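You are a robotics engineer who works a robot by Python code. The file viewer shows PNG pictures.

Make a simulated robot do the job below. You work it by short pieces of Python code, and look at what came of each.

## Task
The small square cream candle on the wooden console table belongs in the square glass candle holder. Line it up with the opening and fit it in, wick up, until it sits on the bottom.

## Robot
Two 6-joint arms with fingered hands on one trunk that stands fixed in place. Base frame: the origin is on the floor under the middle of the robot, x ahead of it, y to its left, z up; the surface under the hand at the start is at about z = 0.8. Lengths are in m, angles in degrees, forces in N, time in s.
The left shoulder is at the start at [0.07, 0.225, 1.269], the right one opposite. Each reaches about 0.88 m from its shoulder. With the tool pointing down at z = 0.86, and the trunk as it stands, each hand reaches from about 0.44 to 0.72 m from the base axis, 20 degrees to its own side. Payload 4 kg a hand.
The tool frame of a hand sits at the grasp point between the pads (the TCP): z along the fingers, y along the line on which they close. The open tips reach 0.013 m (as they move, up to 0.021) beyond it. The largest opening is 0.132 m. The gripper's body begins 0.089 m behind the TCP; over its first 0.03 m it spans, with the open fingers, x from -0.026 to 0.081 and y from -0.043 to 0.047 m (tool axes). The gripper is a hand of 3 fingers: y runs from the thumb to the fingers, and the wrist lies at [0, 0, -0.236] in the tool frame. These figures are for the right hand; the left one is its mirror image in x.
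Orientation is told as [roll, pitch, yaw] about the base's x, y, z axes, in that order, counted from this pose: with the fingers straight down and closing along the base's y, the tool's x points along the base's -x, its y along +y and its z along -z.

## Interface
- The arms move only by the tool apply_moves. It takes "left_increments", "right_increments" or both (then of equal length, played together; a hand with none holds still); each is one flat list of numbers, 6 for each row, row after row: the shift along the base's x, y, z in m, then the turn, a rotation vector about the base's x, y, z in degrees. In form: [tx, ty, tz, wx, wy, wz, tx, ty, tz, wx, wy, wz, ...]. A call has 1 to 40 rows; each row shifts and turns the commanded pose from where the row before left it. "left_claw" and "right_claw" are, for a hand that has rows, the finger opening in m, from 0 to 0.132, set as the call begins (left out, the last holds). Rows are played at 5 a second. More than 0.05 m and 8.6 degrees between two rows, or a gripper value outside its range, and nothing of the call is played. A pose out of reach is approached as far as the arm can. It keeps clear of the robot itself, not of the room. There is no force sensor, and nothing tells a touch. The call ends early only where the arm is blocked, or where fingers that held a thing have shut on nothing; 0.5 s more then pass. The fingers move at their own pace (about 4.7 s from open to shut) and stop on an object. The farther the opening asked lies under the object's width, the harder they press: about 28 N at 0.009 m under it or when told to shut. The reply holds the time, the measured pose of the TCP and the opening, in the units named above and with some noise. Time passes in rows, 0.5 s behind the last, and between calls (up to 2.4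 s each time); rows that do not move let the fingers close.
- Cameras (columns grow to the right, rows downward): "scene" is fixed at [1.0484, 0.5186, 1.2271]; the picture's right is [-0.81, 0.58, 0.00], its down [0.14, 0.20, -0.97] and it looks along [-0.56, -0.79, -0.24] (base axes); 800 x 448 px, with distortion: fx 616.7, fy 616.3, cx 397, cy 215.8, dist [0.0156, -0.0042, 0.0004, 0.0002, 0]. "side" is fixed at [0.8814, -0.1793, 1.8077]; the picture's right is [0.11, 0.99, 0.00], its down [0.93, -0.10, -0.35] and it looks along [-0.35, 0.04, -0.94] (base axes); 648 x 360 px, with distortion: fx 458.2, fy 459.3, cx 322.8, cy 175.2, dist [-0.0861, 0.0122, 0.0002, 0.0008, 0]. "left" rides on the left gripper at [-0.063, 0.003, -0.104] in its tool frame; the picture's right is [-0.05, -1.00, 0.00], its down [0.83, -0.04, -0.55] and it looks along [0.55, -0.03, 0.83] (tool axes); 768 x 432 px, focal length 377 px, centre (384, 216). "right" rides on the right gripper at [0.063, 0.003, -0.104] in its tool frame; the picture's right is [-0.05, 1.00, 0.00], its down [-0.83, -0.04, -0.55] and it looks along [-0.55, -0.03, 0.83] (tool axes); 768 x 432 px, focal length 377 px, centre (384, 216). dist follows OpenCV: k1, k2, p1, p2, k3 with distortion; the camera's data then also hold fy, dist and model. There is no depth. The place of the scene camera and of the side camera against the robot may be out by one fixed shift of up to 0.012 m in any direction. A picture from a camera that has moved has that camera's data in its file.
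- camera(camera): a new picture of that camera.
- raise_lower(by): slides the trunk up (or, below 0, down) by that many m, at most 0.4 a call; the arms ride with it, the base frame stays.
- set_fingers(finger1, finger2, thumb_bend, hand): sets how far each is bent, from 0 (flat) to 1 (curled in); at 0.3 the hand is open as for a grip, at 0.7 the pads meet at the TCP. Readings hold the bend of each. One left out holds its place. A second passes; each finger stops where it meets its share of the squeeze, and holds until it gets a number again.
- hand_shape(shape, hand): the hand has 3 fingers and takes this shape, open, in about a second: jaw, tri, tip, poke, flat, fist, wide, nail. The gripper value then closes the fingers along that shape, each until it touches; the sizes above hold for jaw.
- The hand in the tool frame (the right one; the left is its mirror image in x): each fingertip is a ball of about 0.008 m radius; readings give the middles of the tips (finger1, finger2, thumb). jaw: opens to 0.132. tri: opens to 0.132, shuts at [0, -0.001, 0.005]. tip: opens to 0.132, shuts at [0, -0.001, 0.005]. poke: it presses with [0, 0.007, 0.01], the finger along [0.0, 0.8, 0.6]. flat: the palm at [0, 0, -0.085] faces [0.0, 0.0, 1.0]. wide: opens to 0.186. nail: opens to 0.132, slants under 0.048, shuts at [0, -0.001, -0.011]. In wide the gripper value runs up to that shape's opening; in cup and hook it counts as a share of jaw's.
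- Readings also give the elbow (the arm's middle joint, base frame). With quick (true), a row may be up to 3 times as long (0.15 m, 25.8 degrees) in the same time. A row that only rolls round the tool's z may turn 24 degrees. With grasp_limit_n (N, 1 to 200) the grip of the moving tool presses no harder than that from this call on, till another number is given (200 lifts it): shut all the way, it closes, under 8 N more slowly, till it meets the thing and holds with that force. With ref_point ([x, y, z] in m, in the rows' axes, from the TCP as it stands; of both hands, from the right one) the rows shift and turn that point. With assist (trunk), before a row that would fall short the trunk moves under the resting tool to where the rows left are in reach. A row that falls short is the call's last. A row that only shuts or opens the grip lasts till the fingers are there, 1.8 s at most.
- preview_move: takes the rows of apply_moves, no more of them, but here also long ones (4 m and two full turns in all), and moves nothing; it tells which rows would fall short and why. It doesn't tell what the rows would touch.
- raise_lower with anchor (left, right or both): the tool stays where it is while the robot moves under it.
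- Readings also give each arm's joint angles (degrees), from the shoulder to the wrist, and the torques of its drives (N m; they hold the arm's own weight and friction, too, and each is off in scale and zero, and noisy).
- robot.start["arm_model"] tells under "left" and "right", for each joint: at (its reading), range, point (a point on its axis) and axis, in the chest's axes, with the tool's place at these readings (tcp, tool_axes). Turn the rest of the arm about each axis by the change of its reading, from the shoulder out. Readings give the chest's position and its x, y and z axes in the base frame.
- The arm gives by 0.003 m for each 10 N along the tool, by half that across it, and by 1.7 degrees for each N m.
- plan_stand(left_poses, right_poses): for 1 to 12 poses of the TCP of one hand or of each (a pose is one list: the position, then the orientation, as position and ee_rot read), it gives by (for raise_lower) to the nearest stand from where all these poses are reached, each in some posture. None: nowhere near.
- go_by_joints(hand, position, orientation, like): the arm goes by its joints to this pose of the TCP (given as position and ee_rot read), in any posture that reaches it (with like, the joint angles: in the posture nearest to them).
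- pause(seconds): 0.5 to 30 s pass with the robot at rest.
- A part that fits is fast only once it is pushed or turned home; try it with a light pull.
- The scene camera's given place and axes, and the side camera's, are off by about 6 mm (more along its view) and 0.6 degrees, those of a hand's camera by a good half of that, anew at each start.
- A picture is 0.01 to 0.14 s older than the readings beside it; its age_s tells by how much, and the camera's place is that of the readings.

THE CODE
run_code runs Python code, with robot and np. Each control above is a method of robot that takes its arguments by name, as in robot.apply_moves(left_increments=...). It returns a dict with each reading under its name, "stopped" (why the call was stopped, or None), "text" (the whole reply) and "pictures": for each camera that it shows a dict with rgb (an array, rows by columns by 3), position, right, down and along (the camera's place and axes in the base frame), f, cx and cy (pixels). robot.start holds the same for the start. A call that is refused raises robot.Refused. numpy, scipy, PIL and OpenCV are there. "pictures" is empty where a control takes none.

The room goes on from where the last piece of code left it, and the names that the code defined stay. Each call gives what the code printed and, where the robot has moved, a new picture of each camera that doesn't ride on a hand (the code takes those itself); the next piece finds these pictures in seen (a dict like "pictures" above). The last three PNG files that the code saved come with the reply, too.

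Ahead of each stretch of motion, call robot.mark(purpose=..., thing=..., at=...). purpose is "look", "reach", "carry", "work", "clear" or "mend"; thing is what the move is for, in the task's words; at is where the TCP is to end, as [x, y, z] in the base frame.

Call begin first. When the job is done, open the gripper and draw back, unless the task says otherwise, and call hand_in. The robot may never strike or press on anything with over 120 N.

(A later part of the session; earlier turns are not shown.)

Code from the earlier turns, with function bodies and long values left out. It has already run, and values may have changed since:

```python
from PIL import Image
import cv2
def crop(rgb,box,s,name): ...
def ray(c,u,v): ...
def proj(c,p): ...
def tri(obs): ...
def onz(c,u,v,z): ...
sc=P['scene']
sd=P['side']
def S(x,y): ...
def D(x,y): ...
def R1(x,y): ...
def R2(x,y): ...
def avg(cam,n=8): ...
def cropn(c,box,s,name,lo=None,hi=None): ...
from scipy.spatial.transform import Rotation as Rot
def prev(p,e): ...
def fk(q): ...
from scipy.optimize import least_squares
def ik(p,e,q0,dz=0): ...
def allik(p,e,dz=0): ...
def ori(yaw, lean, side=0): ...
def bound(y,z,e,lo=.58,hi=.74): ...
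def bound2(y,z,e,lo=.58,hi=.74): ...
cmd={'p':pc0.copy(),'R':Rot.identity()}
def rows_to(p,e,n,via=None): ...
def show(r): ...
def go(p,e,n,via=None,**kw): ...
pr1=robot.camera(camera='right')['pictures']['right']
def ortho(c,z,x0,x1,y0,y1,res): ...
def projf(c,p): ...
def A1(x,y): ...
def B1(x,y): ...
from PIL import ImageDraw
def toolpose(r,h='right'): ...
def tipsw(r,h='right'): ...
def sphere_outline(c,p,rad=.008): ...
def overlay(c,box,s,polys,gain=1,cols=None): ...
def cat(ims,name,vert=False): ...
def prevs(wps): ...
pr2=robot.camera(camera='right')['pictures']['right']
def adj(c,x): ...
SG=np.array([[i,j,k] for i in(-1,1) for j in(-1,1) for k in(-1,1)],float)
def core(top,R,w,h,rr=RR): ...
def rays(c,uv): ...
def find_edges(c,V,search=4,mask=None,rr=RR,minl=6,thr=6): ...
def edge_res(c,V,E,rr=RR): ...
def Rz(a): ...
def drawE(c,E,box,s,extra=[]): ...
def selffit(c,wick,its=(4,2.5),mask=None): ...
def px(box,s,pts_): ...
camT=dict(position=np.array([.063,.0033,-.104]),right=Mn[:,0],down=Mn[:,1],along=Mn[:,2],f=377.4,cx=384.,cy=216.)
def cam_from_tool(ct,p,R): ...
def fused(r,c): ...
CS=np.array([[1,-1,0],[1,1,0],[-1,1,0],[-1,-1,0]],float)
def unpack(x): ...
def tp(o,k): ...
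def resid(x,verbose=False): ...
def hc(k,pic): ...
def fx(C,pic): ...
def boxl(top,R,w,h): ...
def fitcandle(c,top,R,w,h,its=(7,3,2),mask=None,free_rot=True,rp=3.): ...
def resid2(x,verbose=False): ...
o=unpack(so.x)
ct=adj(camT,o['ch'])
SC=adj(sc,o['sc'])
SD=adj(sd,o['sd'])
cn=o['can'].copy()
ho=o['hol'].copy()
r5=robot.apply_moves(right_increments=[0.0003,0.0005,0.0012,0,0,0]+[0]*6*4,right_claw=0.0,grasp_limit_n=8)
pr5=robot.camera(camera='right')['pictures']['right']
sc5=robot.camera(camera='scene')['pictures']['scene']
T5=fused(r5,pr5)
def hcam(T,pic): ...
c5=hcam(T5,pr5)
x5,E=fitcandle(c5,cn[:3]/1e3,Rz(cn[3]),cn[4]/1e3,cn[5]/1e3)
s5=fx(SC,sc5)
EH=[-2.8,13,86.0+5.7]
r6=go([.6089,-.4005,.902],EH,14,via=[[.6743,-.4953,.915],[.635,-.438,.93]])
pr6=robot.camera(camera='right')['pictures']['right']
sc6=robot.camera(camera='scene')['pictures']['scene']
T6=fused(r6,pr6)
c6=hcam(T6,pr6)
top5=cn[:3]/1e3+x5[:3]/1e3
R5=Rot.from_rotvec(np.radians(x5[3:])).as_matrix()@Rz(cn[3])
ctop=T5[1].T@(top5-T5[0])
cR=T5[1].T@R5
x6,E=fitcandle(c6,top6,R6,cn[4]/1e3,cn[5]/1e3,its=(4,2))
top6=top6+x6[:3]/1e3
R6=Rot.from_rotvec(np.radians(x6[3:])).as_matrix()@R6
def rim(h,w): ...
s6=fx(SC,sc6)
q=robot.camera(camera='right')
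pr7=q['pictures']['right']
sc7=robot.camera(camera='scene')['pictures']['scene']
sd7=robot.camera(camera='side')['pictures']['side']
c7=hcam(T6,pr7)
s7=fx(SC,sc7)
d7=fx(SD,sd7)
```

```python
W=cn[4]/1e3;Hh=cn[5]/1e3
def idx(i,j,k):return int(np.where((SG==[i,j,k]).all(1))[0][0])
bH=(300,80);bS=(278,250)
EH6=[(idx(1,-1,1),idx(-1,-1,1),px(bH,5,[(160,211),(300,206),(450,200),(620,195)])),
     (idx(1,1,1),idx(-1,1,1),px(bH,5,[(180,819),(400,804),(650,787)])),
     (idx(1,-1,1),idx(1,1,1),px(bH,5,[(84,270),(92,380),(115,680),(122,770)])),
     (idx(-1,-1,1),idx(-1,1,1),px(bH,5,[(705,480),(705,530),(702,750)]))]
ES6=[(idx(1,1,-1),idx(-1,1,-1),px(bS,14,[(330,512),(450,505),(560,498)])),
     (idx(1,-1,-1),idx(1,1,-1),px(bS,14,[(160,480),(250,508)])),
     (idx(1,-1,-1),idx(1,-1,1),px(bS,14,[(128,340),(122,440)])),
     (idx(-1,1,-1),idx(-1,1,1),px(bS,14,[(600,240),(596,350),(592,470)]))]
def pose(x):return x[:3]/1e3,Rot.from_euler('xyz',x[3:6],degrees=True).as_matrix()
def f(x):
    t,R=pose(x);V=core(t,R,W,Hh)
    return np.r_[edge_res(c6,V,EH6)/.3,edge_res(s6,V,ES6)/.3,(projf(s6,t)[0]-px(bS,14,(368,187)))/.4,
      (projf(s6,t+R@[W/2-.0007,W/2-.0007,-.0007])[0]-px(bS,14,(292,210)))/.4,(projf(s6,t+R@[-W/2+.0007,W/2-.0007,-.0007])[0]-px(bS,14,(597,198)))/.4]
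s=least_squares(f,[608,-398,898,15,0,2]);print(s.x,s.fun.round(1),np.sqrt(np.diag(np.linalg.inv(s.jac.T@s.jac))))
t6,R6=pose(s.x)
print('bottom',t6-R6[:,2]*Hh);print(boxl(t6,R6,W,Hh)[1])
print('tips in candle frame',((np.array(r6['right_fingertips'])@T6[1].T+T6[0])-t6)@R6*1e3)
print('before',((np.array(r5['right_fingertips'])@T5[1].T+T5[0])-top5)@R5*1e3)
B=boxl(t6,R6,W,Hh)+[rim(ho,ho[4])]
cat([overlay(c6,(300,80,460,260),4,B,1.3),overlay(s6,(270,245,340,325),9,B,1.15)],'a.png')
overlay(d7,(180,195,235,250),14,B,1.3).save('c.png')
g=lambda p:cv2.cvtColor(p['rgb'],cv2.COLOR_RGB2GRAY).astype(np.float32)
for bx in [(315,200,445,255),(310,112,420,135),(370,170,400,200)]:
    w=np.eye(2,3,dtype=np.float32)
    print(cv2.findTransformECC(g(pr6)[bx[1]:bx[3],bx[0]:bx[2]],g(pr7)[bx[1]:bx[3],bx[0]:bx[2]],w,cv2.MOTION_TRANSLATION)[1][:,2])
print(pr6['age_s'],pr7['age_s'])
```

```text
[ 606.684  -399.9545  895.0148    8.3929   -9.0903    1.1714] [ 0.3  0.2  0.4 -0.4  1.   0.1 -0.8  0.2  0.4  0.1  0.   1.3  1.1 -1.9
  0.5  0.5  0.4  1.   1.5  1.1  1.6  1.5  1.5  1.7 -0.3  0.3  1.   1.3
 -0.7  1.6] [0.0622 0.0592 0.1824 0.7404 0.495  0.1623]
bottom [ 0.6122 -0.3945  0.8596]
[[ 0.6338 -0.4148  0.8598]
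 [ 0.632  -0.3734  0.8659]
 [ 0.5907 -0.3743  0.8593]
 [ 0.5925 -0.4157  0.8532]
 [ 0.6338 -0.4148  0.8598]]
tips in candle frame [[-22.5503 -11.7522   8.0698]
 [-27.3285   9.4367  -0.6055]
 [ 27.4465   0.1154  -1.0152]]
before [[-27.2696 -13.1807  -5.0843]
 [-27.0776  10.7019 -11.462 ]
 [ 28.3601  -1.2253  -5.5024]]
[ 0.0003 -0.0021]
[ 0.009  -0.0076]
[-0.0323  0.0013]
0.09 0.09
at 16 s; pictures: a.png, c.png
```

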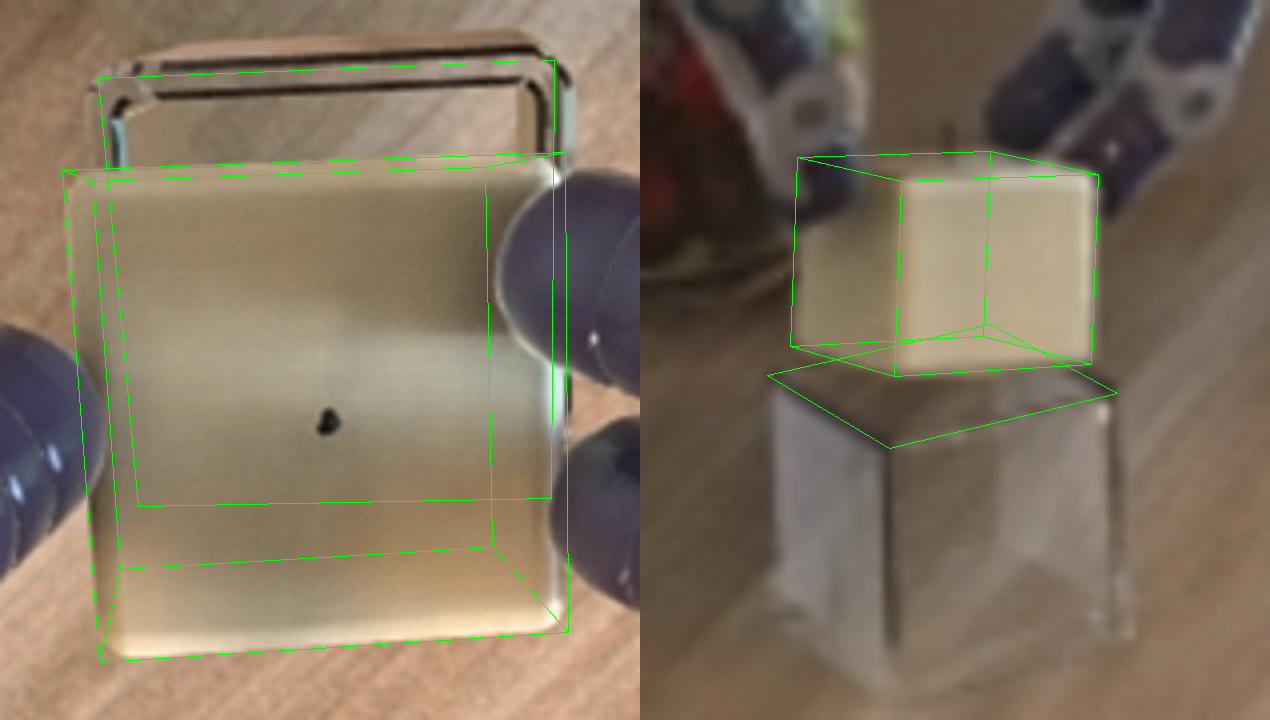

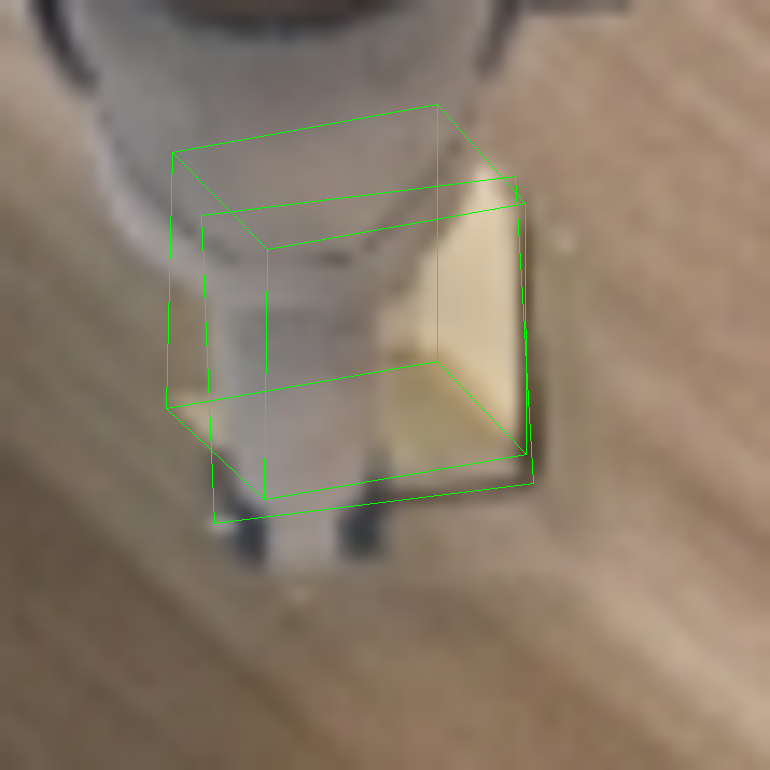

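```python
Rh=Rz(ho[3]);hcen=ho[:3]/1e3
for nm,pp in [('-y outer',[(200,84),(660,61)]),('-y inner',[(200,121),(640,101)]),('+x outer',[(110,150)]),('+x inner',[(148,180)]),('-x inner',[(675,160)]),('-x outer',[(712,160)])]:
    print(nm,[((onz(c6,*uv,.851)-hcen)@Rh*1e3).round(2) for uv in px(bH,5,pp)])
c1=hc('p1',pr1);c2=hc('p2',pr2)
def orthoH(c,cen,Rh,half=.034,res=.0001):
    a=np.arange(-half,half,res);X,Y=np.meshgrid(a,a,indexing='ij')
    uv=projf(c,np.stack([X.ravel(),Y.ravel(),0*X.ravel()],1)@Rh.T+cen).astype(np.float32)
    return cv2.remap(c['rgb'],uv[:,0].reshape(X.shape),uv[:,1].reshape(X.shape),cv2.INTER_CUBIC)
ims=[]
for c in (c2,c6):
    im=Image.fromarray(orthoH(c,hcen,Rh));dr=ImageDraw.Draw(im);dr.rectangle([340-245,340-245,340+245,340+245],outline=(0,255,0));ims.append(im)
cat(ims,'a.png')
Rfix=Rot.from_matrix(Rh@R6.T);print(Rfix.as_rotvec(degrees=True))
b6=t6-R6[:,2]*Hh
pn=np.array([hcen[0],hcen[1],.857])+Rfix.apply(T6[0]-b6)
print(pn-T6[0],(Rfix*cmd['R']).as_euler('xyz',degrees=True))
print(prevs([(cmd['p']+pn-T6[0],(Rfix*cmd['R']).as_euler('xyz',degrees=True)),(cmd['p']+pn-T6[0]-[0,0,.035],(Rfix*cmd['R']).as_euler('xyz',degrees=True))]))
```

```text
-y outer [array([ 17.72, -25.49,  -0.06]), array([-21.7 , -25.83,  -0.06])]
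-y inner [array([ 17.98, -22.43,  -0.06]), array([-20.02, -22.65,  -0.06])]
+x outer [array([ 26.14, -20.3 ,  -0.06])]
+x inner [array([ 23.01, -17.63,  -0.06])]
-x inner [array([-23.01, -17.67,  -0.06])]
-x outer [array([-26.17, -17.55,  -0.06])]
[-8.6333  8.8287  0.2915]
[ 0.0033 -0.0002 -0.002 ] [ 6.93   21.1343 94.8618]
every row is in reach
right fingertips at the last pose, as now bent (base frame): [[0.588, -0.415, 0.867], [0.582, -0.393, 0.857], [0.637, -0.401, 0.858]]
at 16 s; pictures: scene, side, a.png
```

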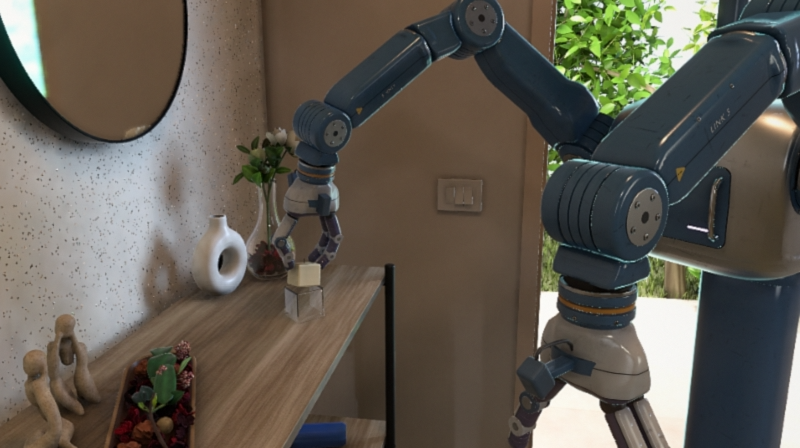

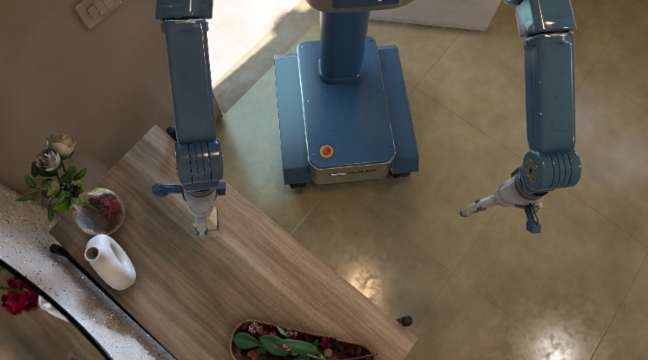

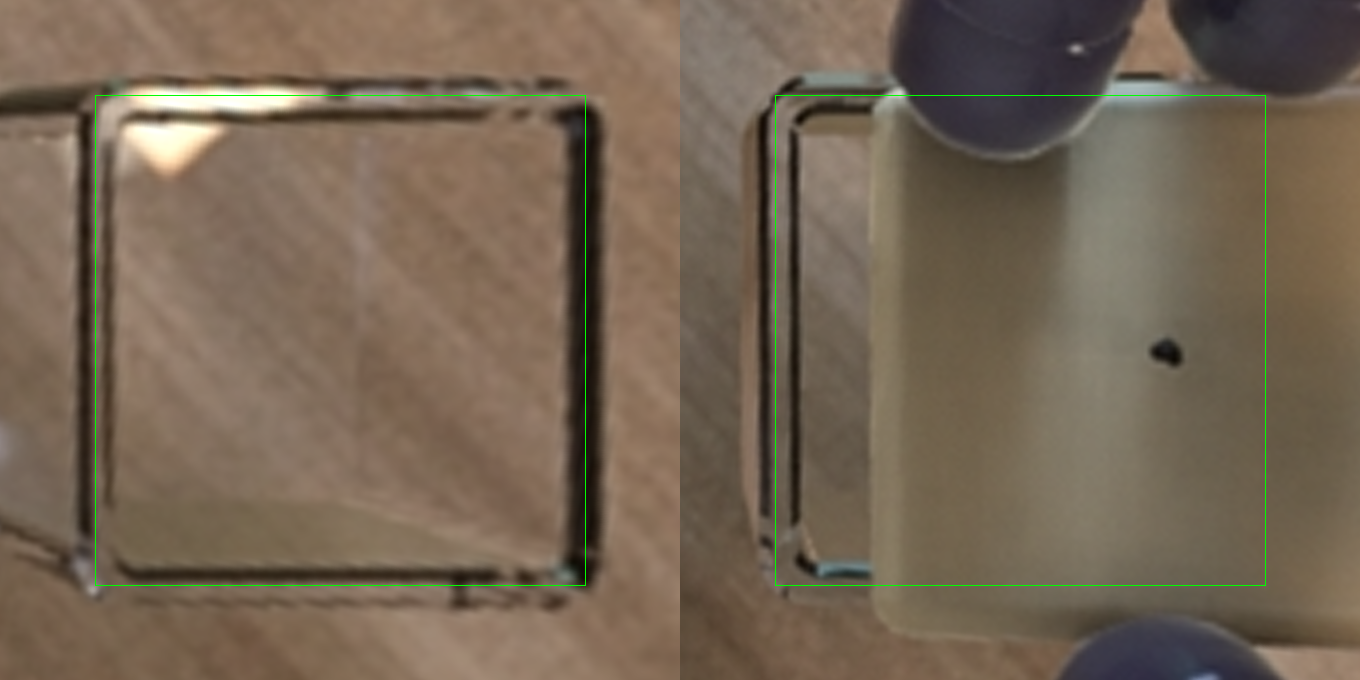

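```python
robot.mark(purpose='mend',thing='square cream candle',at=[0.612,-0.400,0.90])
ctop=T6[1].T@(t6-T6[0]);cR=T6[1].T@R6
Rfix=Rot.from_matrix(Rz(ho[3]+.3)@R6.T)
pn=np.array([hcen[0],hcen[1]+.0004,.856])+Rfix.apply(T6[0]-b6)
r8=go(cmd['p']+pn-T6[0],Rfix*cmd['R'],6)
pr8=robot.camera(camera='right')['pictures']['right'];sc8=robot.camera(camera='scene')['pictures']['scene']
T8=fused(r8,pr8);c8=hcam(T8,pr8);s8=fx(SC,sc8)
t8=T8[0]+T8[1]@ctop;R8=T8[1]@cR
print(t8,Rot.from_matrix(R8).as_euler('xyz',degrees=True))
B=boxl(t8,R8,W,Hh)+[rim(ho,ho[4])]
cat([overlay(c8,(300,80,460,260),4,B,1.3),overlay(s8,(270,245,340,325),9,B,1.15)],'a.png')
overlay(c8,(300,80,460,260),5,[],1.3).save('b.png')
overlay(s8,(278,250,333,325),14,[],1.15).save('c.png')
```

```text
stopped None
clock 17.7
right_position [0.6107, -0.4008, 0.8983]
right_ee_rot [6.8, 21.4, 94.9]
right_gripper_width 0.036
right_bend [0.61, 0.58, 0.59]
right_fingertips [[0.0117, 0.0244, 0.0051], [-0.0119, 0.0284, 0.0041], [-0.0002, -0.0264, 0.0042]]
right_joint angles [132.1, 11.4, 0.0, 73.2, 146.4, 63.6, 4.8]
right_joint torques [16.7, -2.46, 0.17, -7.86, -0.29, -0.17, -0.05]
chest position [0.0203, 0.0002, 1.0799]
chest axes [[0.9998, 0.0, -0.0195], [0.0, 1.0, -0.0002], [0.0195, 0.0002, 0.9998]]
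[ 0.6097 -0.4019  0.8924] [0.0289 0.0186 1.9597]
at 18 s; pictures: scene, side, a.png, b.png, c.png
```

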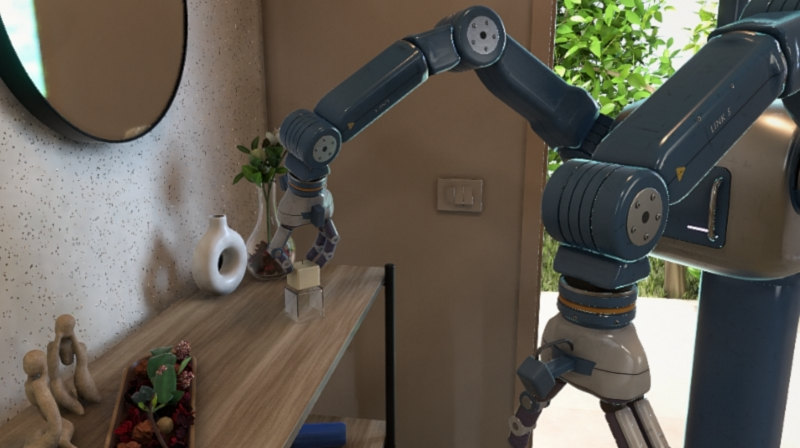

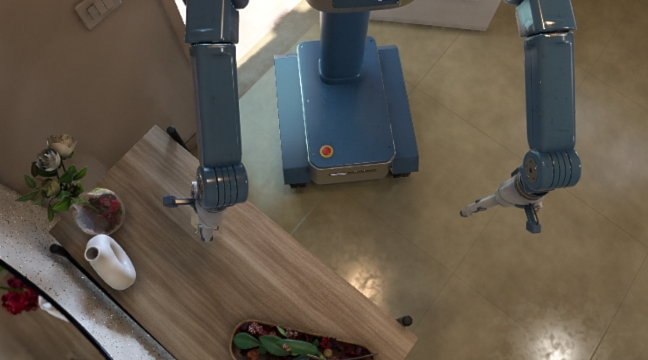

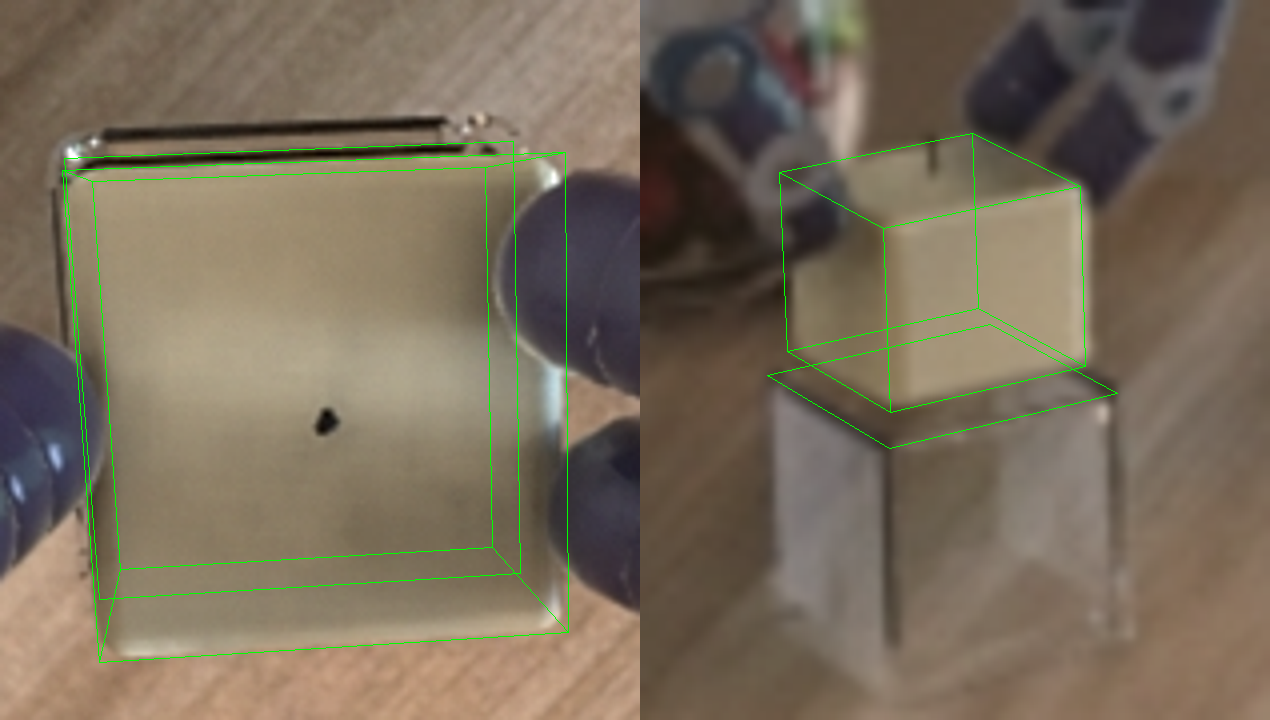

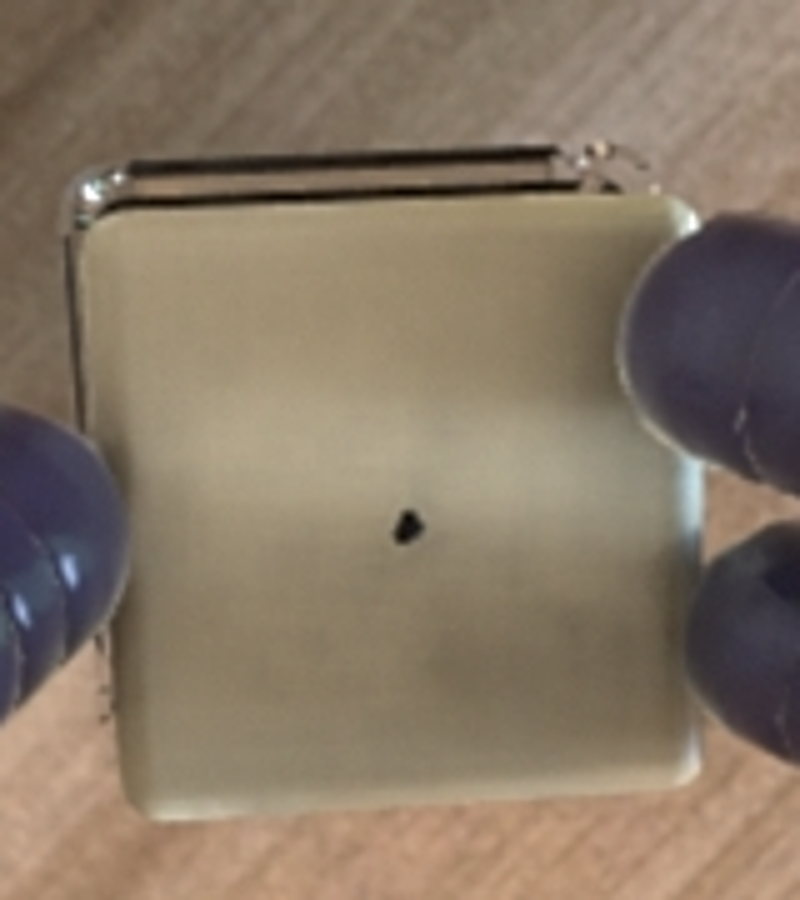

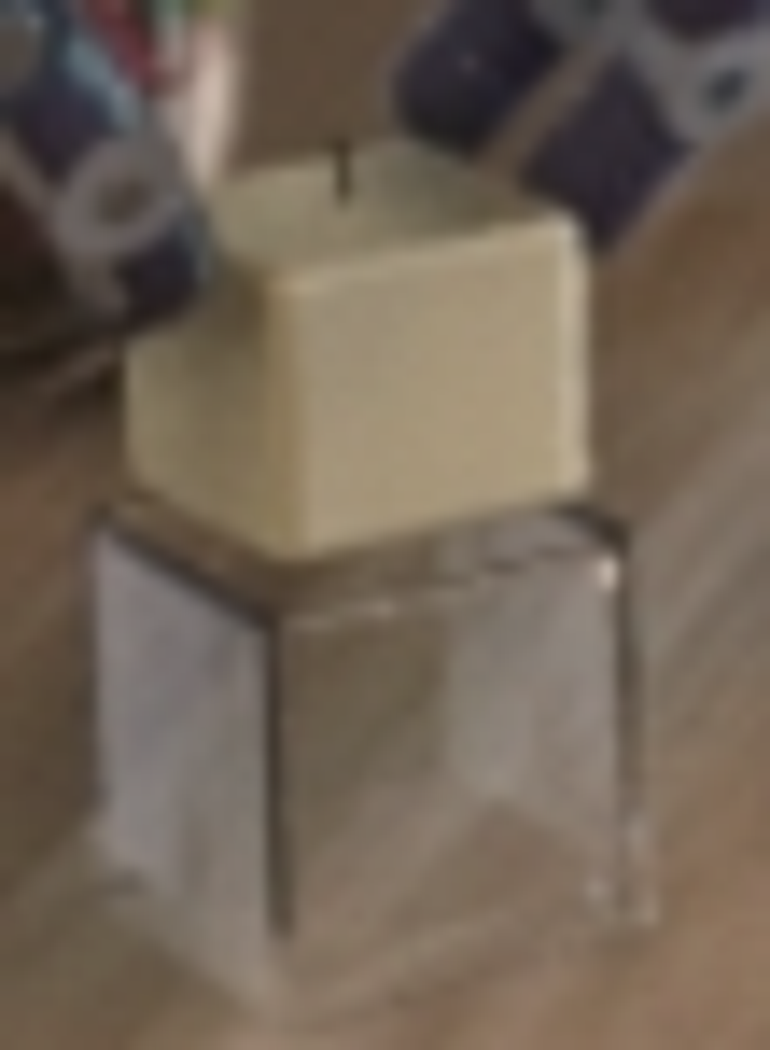

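```python
EH8=[(idx(1,-1,1),idx(-1,-1,1),px(bH,5,[(160,210),(300,205),(450,200),(650,194)])),
     (idx(1,1,1),idx(-1,1,1),px(bH,5,[(180,820),(400,805),(650,788)])),
     (idx(1,-1,1),idx(1,1,1),px(bH,5,[(82,270),(90,380),(121,770)])),
     (idx(-1,-1,1),idx(-1,1,1),px(bH,5,[(704,480),(704,530),(701,750)]))]
ES8=[(idx(1,1,-1),idx(-1,1,-1),px(bS,14,[(330,555),(450,526),(560,500)])),
     (idx(1,-1,-1),idx(1,1,-1),px(bS,14,[(160,497),(250,548)])),
     (idx(1,-1,-1),idx(1,-1,1),px(bS,14,[(122,360),(126,450)])),
     (idx(-1,1,-1),idx(-1,1,1),px(bS,14,[(585,270),(588,370),(592,470)])),
     (idx(1,-1,1),idx(-1,-1,1),px(bS,14,[(260,168),(380,142)]))]
RIM={6:[(1,-26.1,[(200,84),(660,61)]),(1,-23,[(200,121),(640,101)]),(0,26.1,[(110,150)]),(0,23,[(148,180)]),(0,-23,[(675,160)]),(0,-26.1,[(712,160)])],
     8:[(1,-26.1,[(150,167),(540,151)]),(1,-23,[(150,203),(550,187)]),(0,26.1,[(69,250),(81,410),(105,715)])]}
def f(x,v=False):
    res={}
    tc_=ctop+x[:3]/1e3;Rc_=Rot.from_rotvec(x[3:6],degrees=True).as_matrix()@cR
    for k,T,dx,EH_,ES_,pts_ in ((6,T6,x[6:9],EH6,ES6,[(368,187),(292,210),(597,198)]),(8,T8,x[9:12],EH8,ES8,[(342,203),(275,283),(575,213)])):
        T=(T[0]+dx/1e3,T[1]);c=cam_from_tool(ct,*T);t=T[0]+T[1]@tc_;R=T[1]@Rc_;V=core(t,R,W,Hh)
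        res['h',k]=edge_res(c,V,EH_)/.4;res['s',k]=(edge_res(SC,V,ES_)-x[13])/.3
        res['p',k]=(projf(SC,[t,t+R@[W/2-.0007,W/2-.0007,-.0007],t+R@[-W/2+.0007,W/2-.0007,-.0007]])-px(bS,14,pts_)).ravel()/.4
        res['r',k]=np.array([((onz(c,*uv,.851)-hcen)@Rz(x[12])*1e3)[a]-val for a,val,pp in RIM[k] for uv in px(bH,5,pp)])/.2
        res['n',k]=dx/.8
    if v:
        for k in res:print(k,res[k].round(1))
        return t,R,T
    return np.concatenate(list(res.values()))
s=least_squares(f,np.r_[np.zeros(12),2.3,0]);print(s.x.round(2),np.sqrt(np.diag(np.linalg.inv(s.jac.T@s.jac))).round(2))
t8,R8,T8c=f(s.x,True)
print('top',(t8-hcen)*1e3,'bottom',(t8-R8[:,2]*Hh-hcen)*1e3,Rot.from_matrix(R8).as_euler('xyz',degrees=True))
print('tips over rim',(np.array(r8['right_fingertips'])@T8c[1].T+T8c[0]-hcen)*1e3)
hyaw=s.x[12]
```

```text
[ 0.07 -0.07  0.01 -0.27 -1.02 -0.23  0.02 -0.44  0.14 -0.14  1.01  0.84
  2.26  0.42] [0.08 0.05 0.17 0.37 0.52 0.19 0.1  0.1  0.25 0.1  0.1  0.25 0.19 0.07]
('h', 6) [ 0.1 -0.   0.2 -0.5  0.5 -0.3 -1.2 -0.   0.1 -0.3 -0.5  1.2  0.9 -1.8]
('s', 6) [-0.1  0.1  0.2 -0.6  0.7 -0.4  0.5  0.6  0.3  0. ]
('p', 6) [-0.8 -0.1  0.6  0.6 -1.1  0.5]
('r', 6) [ 0.7 -0.6  0.5 -0.2  0.1  0.  -0.2 -0.6]
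('n', 6) [ 0.  -0.5  0.2]
('h', 8) [ 0.6  0.5  0.2 -0.5  1.   0.2 -0.7  0.9  1.  -0.   0.7  0.5 -2.3]
('s', 8) [-0.5 -0.5 -0.3  0.   0.3 -1.1 -0.8  1.3  1.   0.9 -0.8 -0.7]
('p', 8) [-0.   0.3 -0.3 -0.2 -1.1  0.6]
('r', 8) [ 0.3  0.2 -0.1  0.3 -1.2 -0.7 -0.2]
('n', 8) [-0.2  1.3  1.1]
top [ 0.5387  0.0727 42.1533] bottom [0.2817 0.7331 5.8644] [1.0558 0.3698 1.9678]
tips over rim [[-21.6635 -12.38    50.2196]
 [-27.4572   9.7138  42.9907]
 [ 27.8952   1.1949  41.1244]]
at 18 s; pictures: none, as the robot has not moved
```

```python
Rf=Rot.from_rotvec([-0.8,-0.3,0.3],degrees=True)
b8=t8-R8[:,2]*Hh
dp=np.array([hcen[0],hcen[1],b8[2]])+Rf.apply(T8c[0]-b8)-T8c[0];print(dp)
dz=[.0005,.0015,.002,.002,.0025,.003,.004,.004,.004,.003,.002,.0015];print(sum(dz))
rows=[]
for i,z in enumerate(dz):
    k=.5 if i<2 else 0
    rows+=list(dp*k-[0,0,z])+list(Rf.as_rotvec(degrees=True)*k)
robot.mark(purpose='carry',thing='square cream candle',at=[0.611,-0.400,0.869])
r9=robot.apply_moves(right_increments=[float(v) for v in rows]);show(r9)
cmd['p']=cmd['p']+dp-[0,0,sum(dz)];cmd['R']=Rf*cmd['R']
ctop=T8c[1].T@(t8-T8c[0]);cR=T8c[1].T@R8
pr9=robot.camera(camera='right')['pictures']['right'];sc9=robot.camera(camera='scene')['pictures']['scene']
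T9=fused(r9,pr9);c9=hcam(T9,pr9);s9=fx(SC,sc9)
t9=T9[0]+T9[1]@ctop;R9=T9[1]@cR
print(t9,Rot.from_matrix(R9).as_euler('xyz',degrees=True),tipsw(r9))
B=boxl(t9,R9,W,Hh)+[rim(ho,ho[4])]
cat([overlay(c9,(290,80,470,270),4,B,1.3),overlay(s9,(270,245,340,325),9,B,1.15)],'a.png')
overlay(c9,(270,70,490,280),5,[],1.3).save('b.png')
overlay(s9,(270,255,340,327),14,[],1.5).save('c.png')
```

```text
[-0.0005 -0.0001 -0.    ]
0.03
stopped None
clock 20.5
right_position [0.6101, -0.4008, 0.8683]
right_ee_rot [6.6, 22.0, 95.2]
right_gripper_width 0.036
right_bend [0.61, 0.58, 0.59]
right_fingertips [[0.0117, 0.0244, 0.0051], [-0.0119, 0.0284, 0.0041], [-0.0002, -0.0264, 0.0042]]
right_joint angles [129.5, 11.2, 0.0, 74.5, 144.9, 59.9, 7.0]
right_joint torques [16.84, -1.77, -0.12, -7.32, -0.21, -0.16, -0.08]
chest position [0.0201, -0.0, 1.0799]
chest axes [[0.9998, 0.0, -0.0193], [0.0, 1.0, 0.0], [0.0193, 0.0, 0.9998]]
[ 0.609  -0.4009  0.8627] [0.3992 0.19   2.3809] [[ 0.5864 -0.4147  0.8706]
 [ 0.5806 -0.3927  0.8631]
 [ 0.636  -0.401   0.8615]]
at 20 s; pictures: scene, side, a.png, b.png, c.png
```

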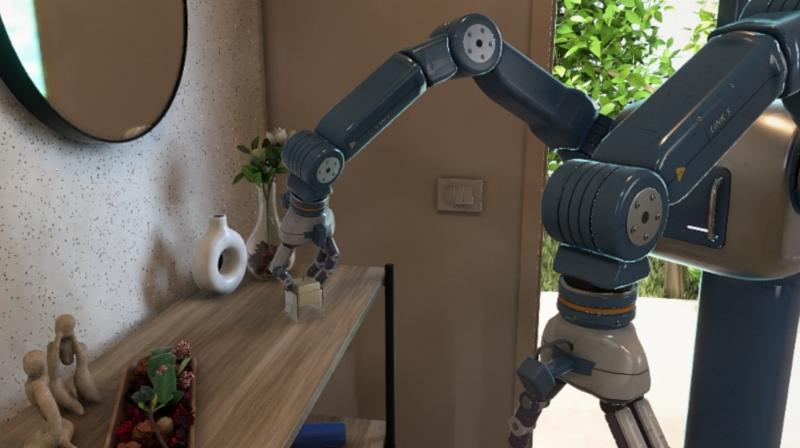

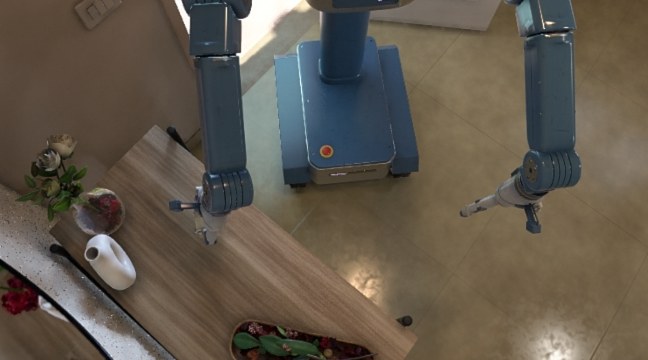

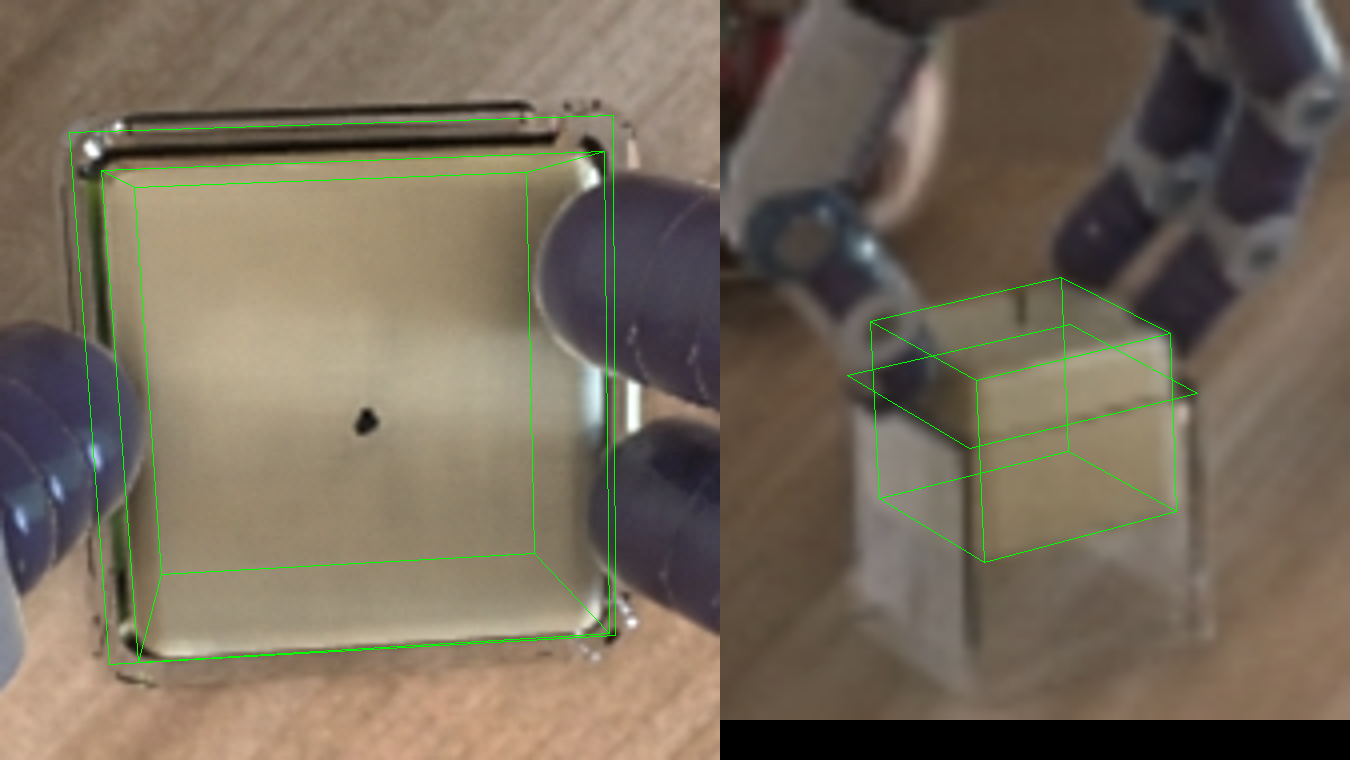

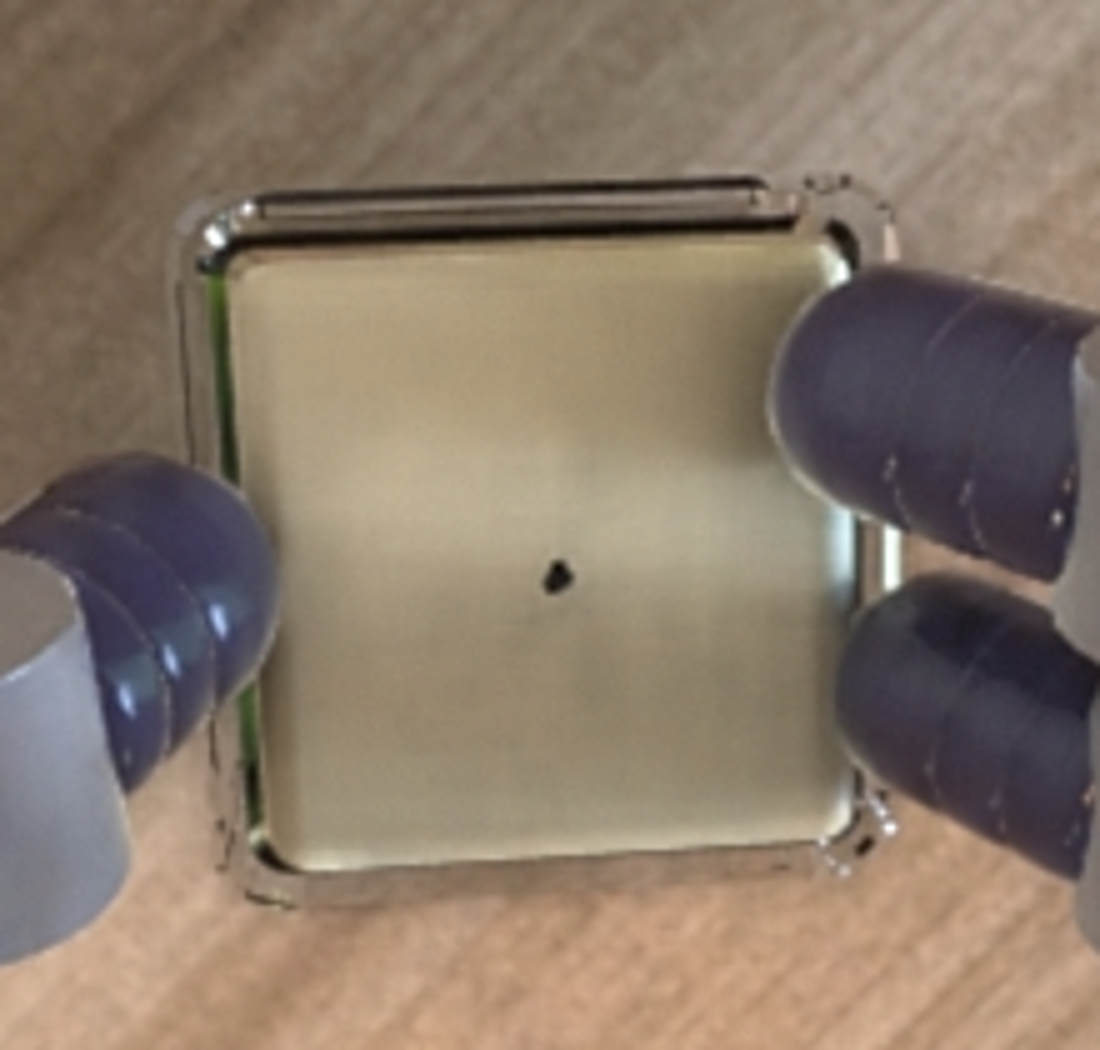

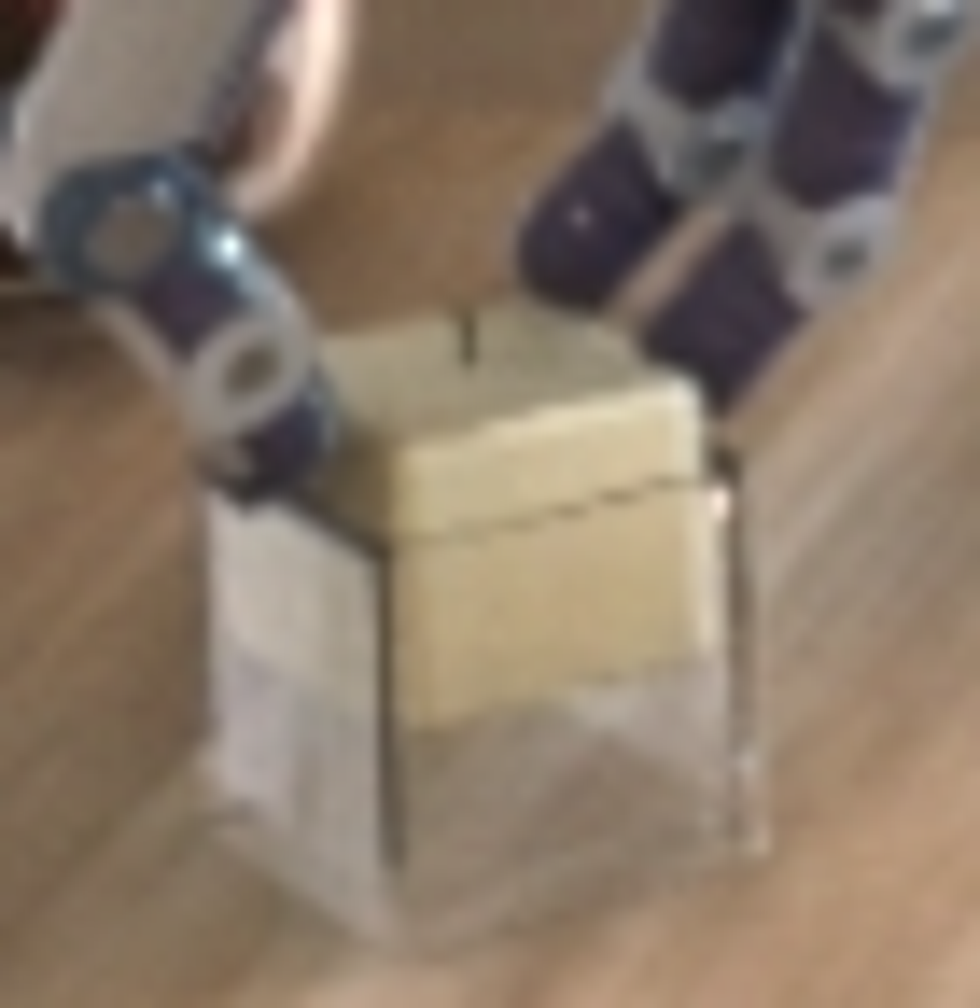

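```python
robot.mark(purpose='clear',thing='square cream candle',at=[0.611,-0.400,0.869])
r10=robot.apply_moves(right_increments=[0]*12,right_claw=0.047);show(r10)
pr10=robot.camera(camera='right')['pictures']['right'];sc10=robot.camera(camera='scene')['pictures']['scene']
T10=fused(r10,pr10);c10=hcam(T10,pr10);s10=fx(SC,sc10)
overlay(c10,(270,70,490,280),5,[],1.3).save('b.png')
overlay(s10,(270,255,340,327),14,[],1.5).save('c.png')
```

```text
stopped None
clock 21.6
right_position [0.6101, -0.4007, 0.8686]
right_ee_rot [6.6, 22.0, 95.2]
right_gripper_width 0.0461
right_bend [0.56, 0.55, 0.56]
right_fingertips [[0.0124, 0.0304, 0.0055], [-0.0121, 0.0322, 0.0058], [0.0005, -0.032, 0.0037]]
right_joint angles [129.5, 11.2, 0.0, 74.5, 144.9, 59.9, 7.0]
right_joint torques [16.04, -2.08, -0.41, -7.03, -0.17, -0.16, -0.08]
chest position [0.0201, 0.0001, 1.0799]
chest axes [[0.9998, 0.0, -0.0193], [0.0, 1.0, 0.0], [0.0193, 0.0, 0.9998]]
at 22 s; pictures: scene, side, b.png, c.png
```

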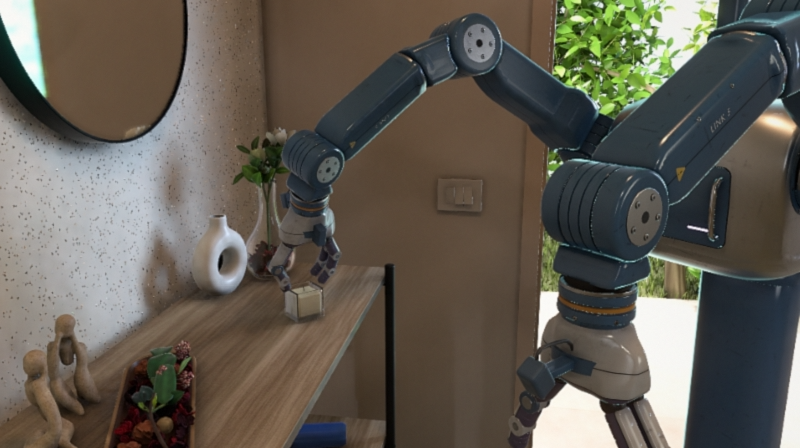

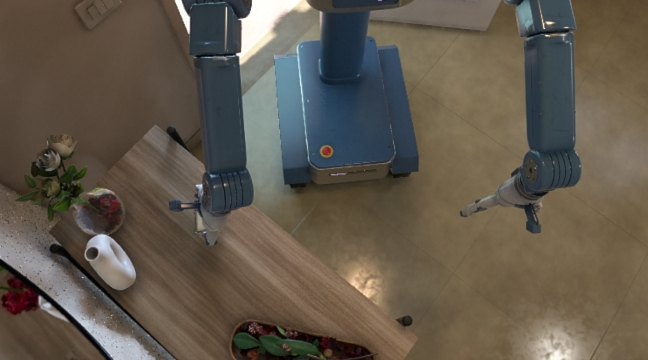

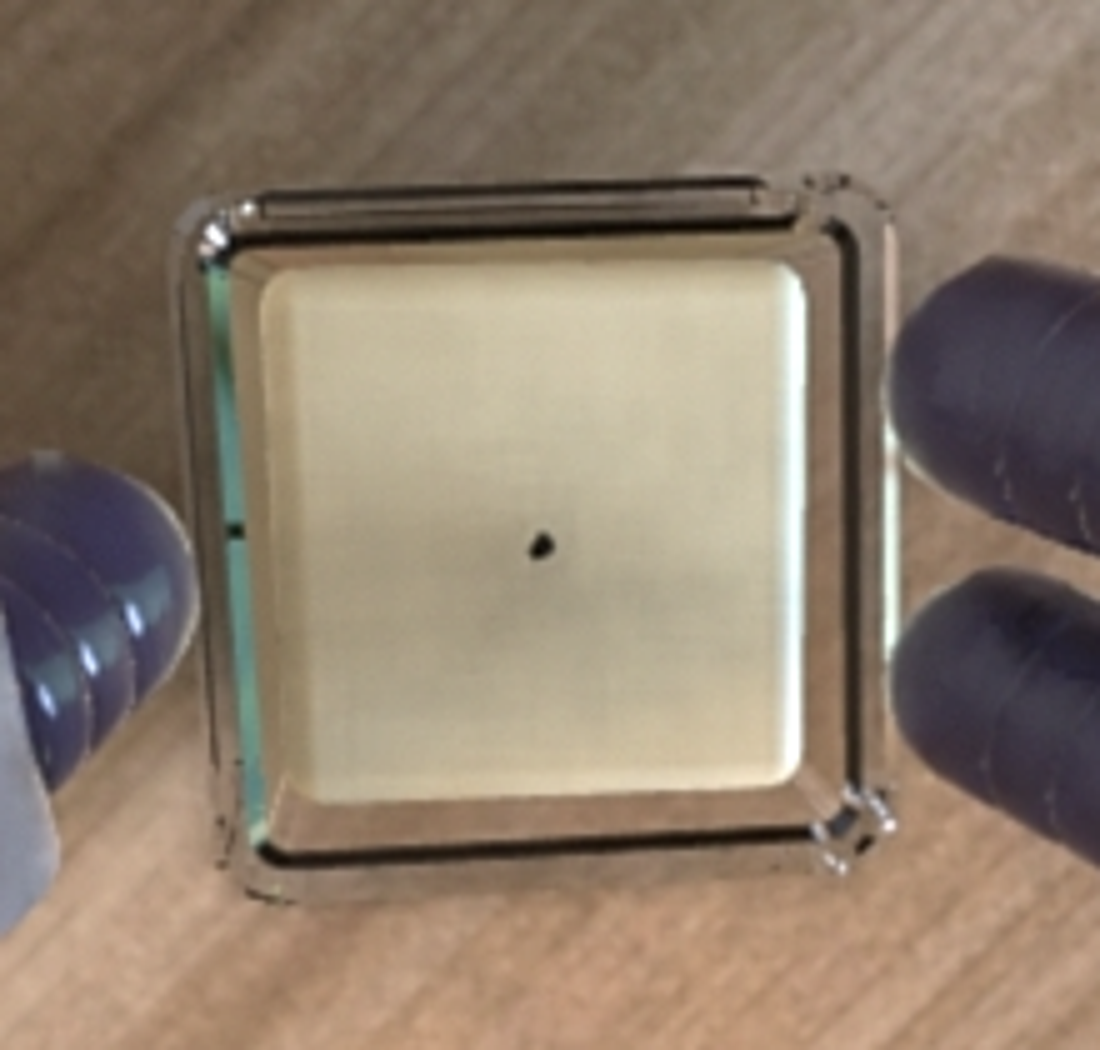

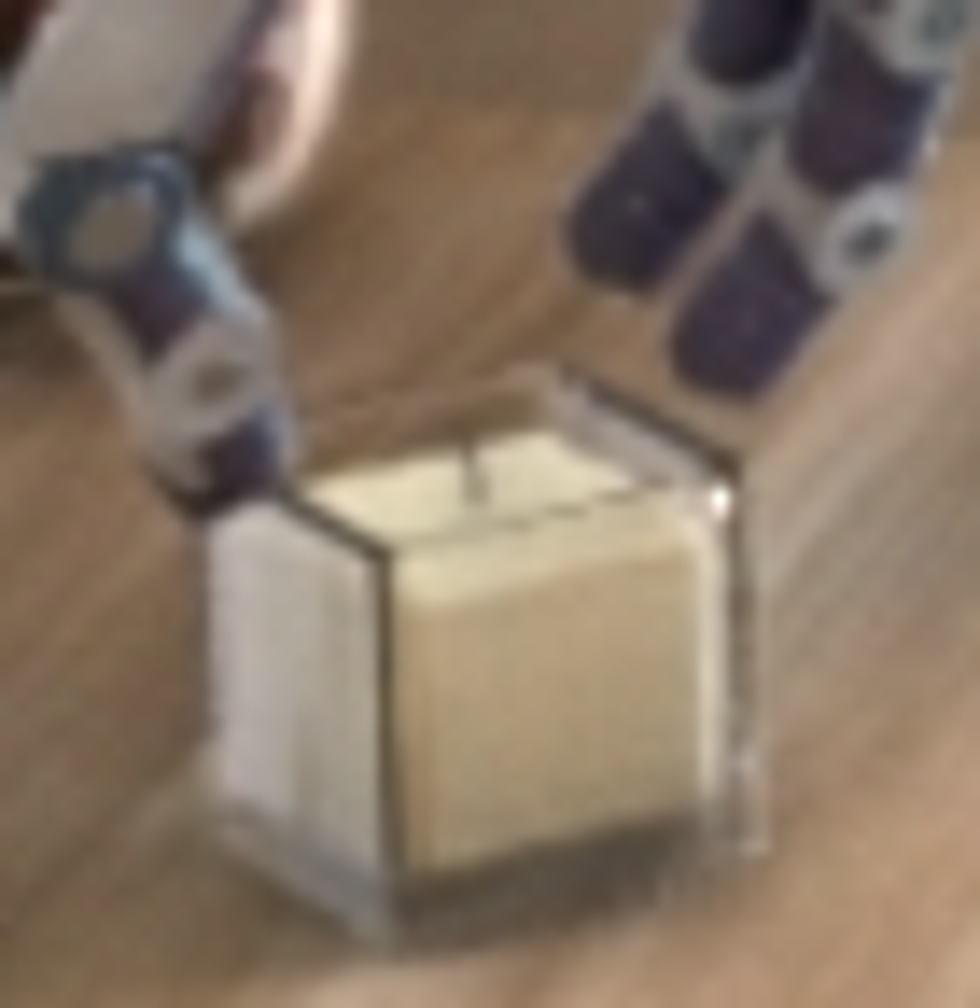

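```python
bb=(270,70)
E10=[(idx(1,-1,1),idx(-1,-1,1),px(bb,5,[(330,266),(550,263),(750,261)])),
     (idx(1,1,1),idx(-1,1,1),px(bb,5,[(340,802),(550,795),(760,788)])),
     (idx(1,-1,1),idx(1,1,1),px(bb,5,[(262,320),(268,450),(284,770)])),
     (idx(-1,-1,1),idx(-1,1,1),px(bb,5,[(806,320),(805,530),(802,750)]))]
def f(x):
    t,R=pose(x);V=core(t,R,W,Hh)
    return np.r_[edge_res(c10,V,E10)/.3,(projf(SC,t)[0]-px((270,255),14,(478,500)))/.4]
s=least_squares(f,[609,-401,845,0,0,2]);print(s.x,s.fun.round(1),'base z',s.x[2]-Hh*1e3)
# inner floor edge on +y wall seen from view 1 (empty holder)
n=Rh[:,1]
for uv in px((320,150),9,[(340,686),(550,662),(760,638)]):
    o_,r_=ray(c1,*uv);k=((hcen+n*.0225-o_)@n)/(r_@n);print('floor edge z',(o_+k*r_)[2])
```

```text
[ 608.837  -400.7357  845.3869   -0.8802    0.6021    1.0287] [ 0.   0.  -0.4 -0.2 -0.2 -0.1 -0.   0.2  0.2 -0.4  0.5  0.2 -0.9  0.3] base z 809.0910805030309
floor edge z 0.8094208227271279
floor edge z 0.8100573017186583
floor edge z 0.8106872305987314
at 22 s; pictures: none, as the robot has not moved
```

```python
tgt=[.565,-.385,.99]
print(prevs([(tgt,[0,12,92])]))
robot.mark(purpose='clear',thing='square glass candle holder',at=tgt)
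r11=go(tgt,[0,12,92],9,via=[cmd['p']+[0,0,.08]],right_claw=0.10)
pr11=robot.camera(camera='right')['pictures']['right'];sc11=robot.camera(camera='scene')['pictures']['scene']
Image.fromarray(pr11['rgb']).save('b.png')
cat([overlay(fx(SC,p),(185,120,345,335),4,[],1.3) for p in (sc,sc11)],'c.png')
```

```text
every row is in reach
right fingertips at the last pose, as now bent (base frame): [[0.534, -0.399, 0.987], [0.532, -0.376, 0.981], [0.596, -0.385, 0.986]]
stopped None
clock 23.8
right_position [0.5642, -0.3851, 0.9907]
right_ee_rot [-0.4, 12.5, 92.2]
right_gripper_width 0.0989
right_bend [0.4, 0.4, 0.41]
right_fingertips [[0.0125, 0.0577, 0.0057], [-0.0113, 0.0563, 0.0063], [0.0006, -0.0594, 0.0039]]
right_joint angles [152.9, 17.4, 0.0, 87.5, 149.2, 63.8, 3.0]
right_joint torques [11.54, -3.81, -0.1, -7.97, -0.12, -0.23, -0.13]
chest position [0.0199, 0.0002, 1.0799]
chest axes [[0.9998, 0.0, -0.019], [0.0, 1.0, -0.0001], [0.019, 0.0001, 0.9998]]
at 24 s; pictures: scene, side, b.png, c.png
```

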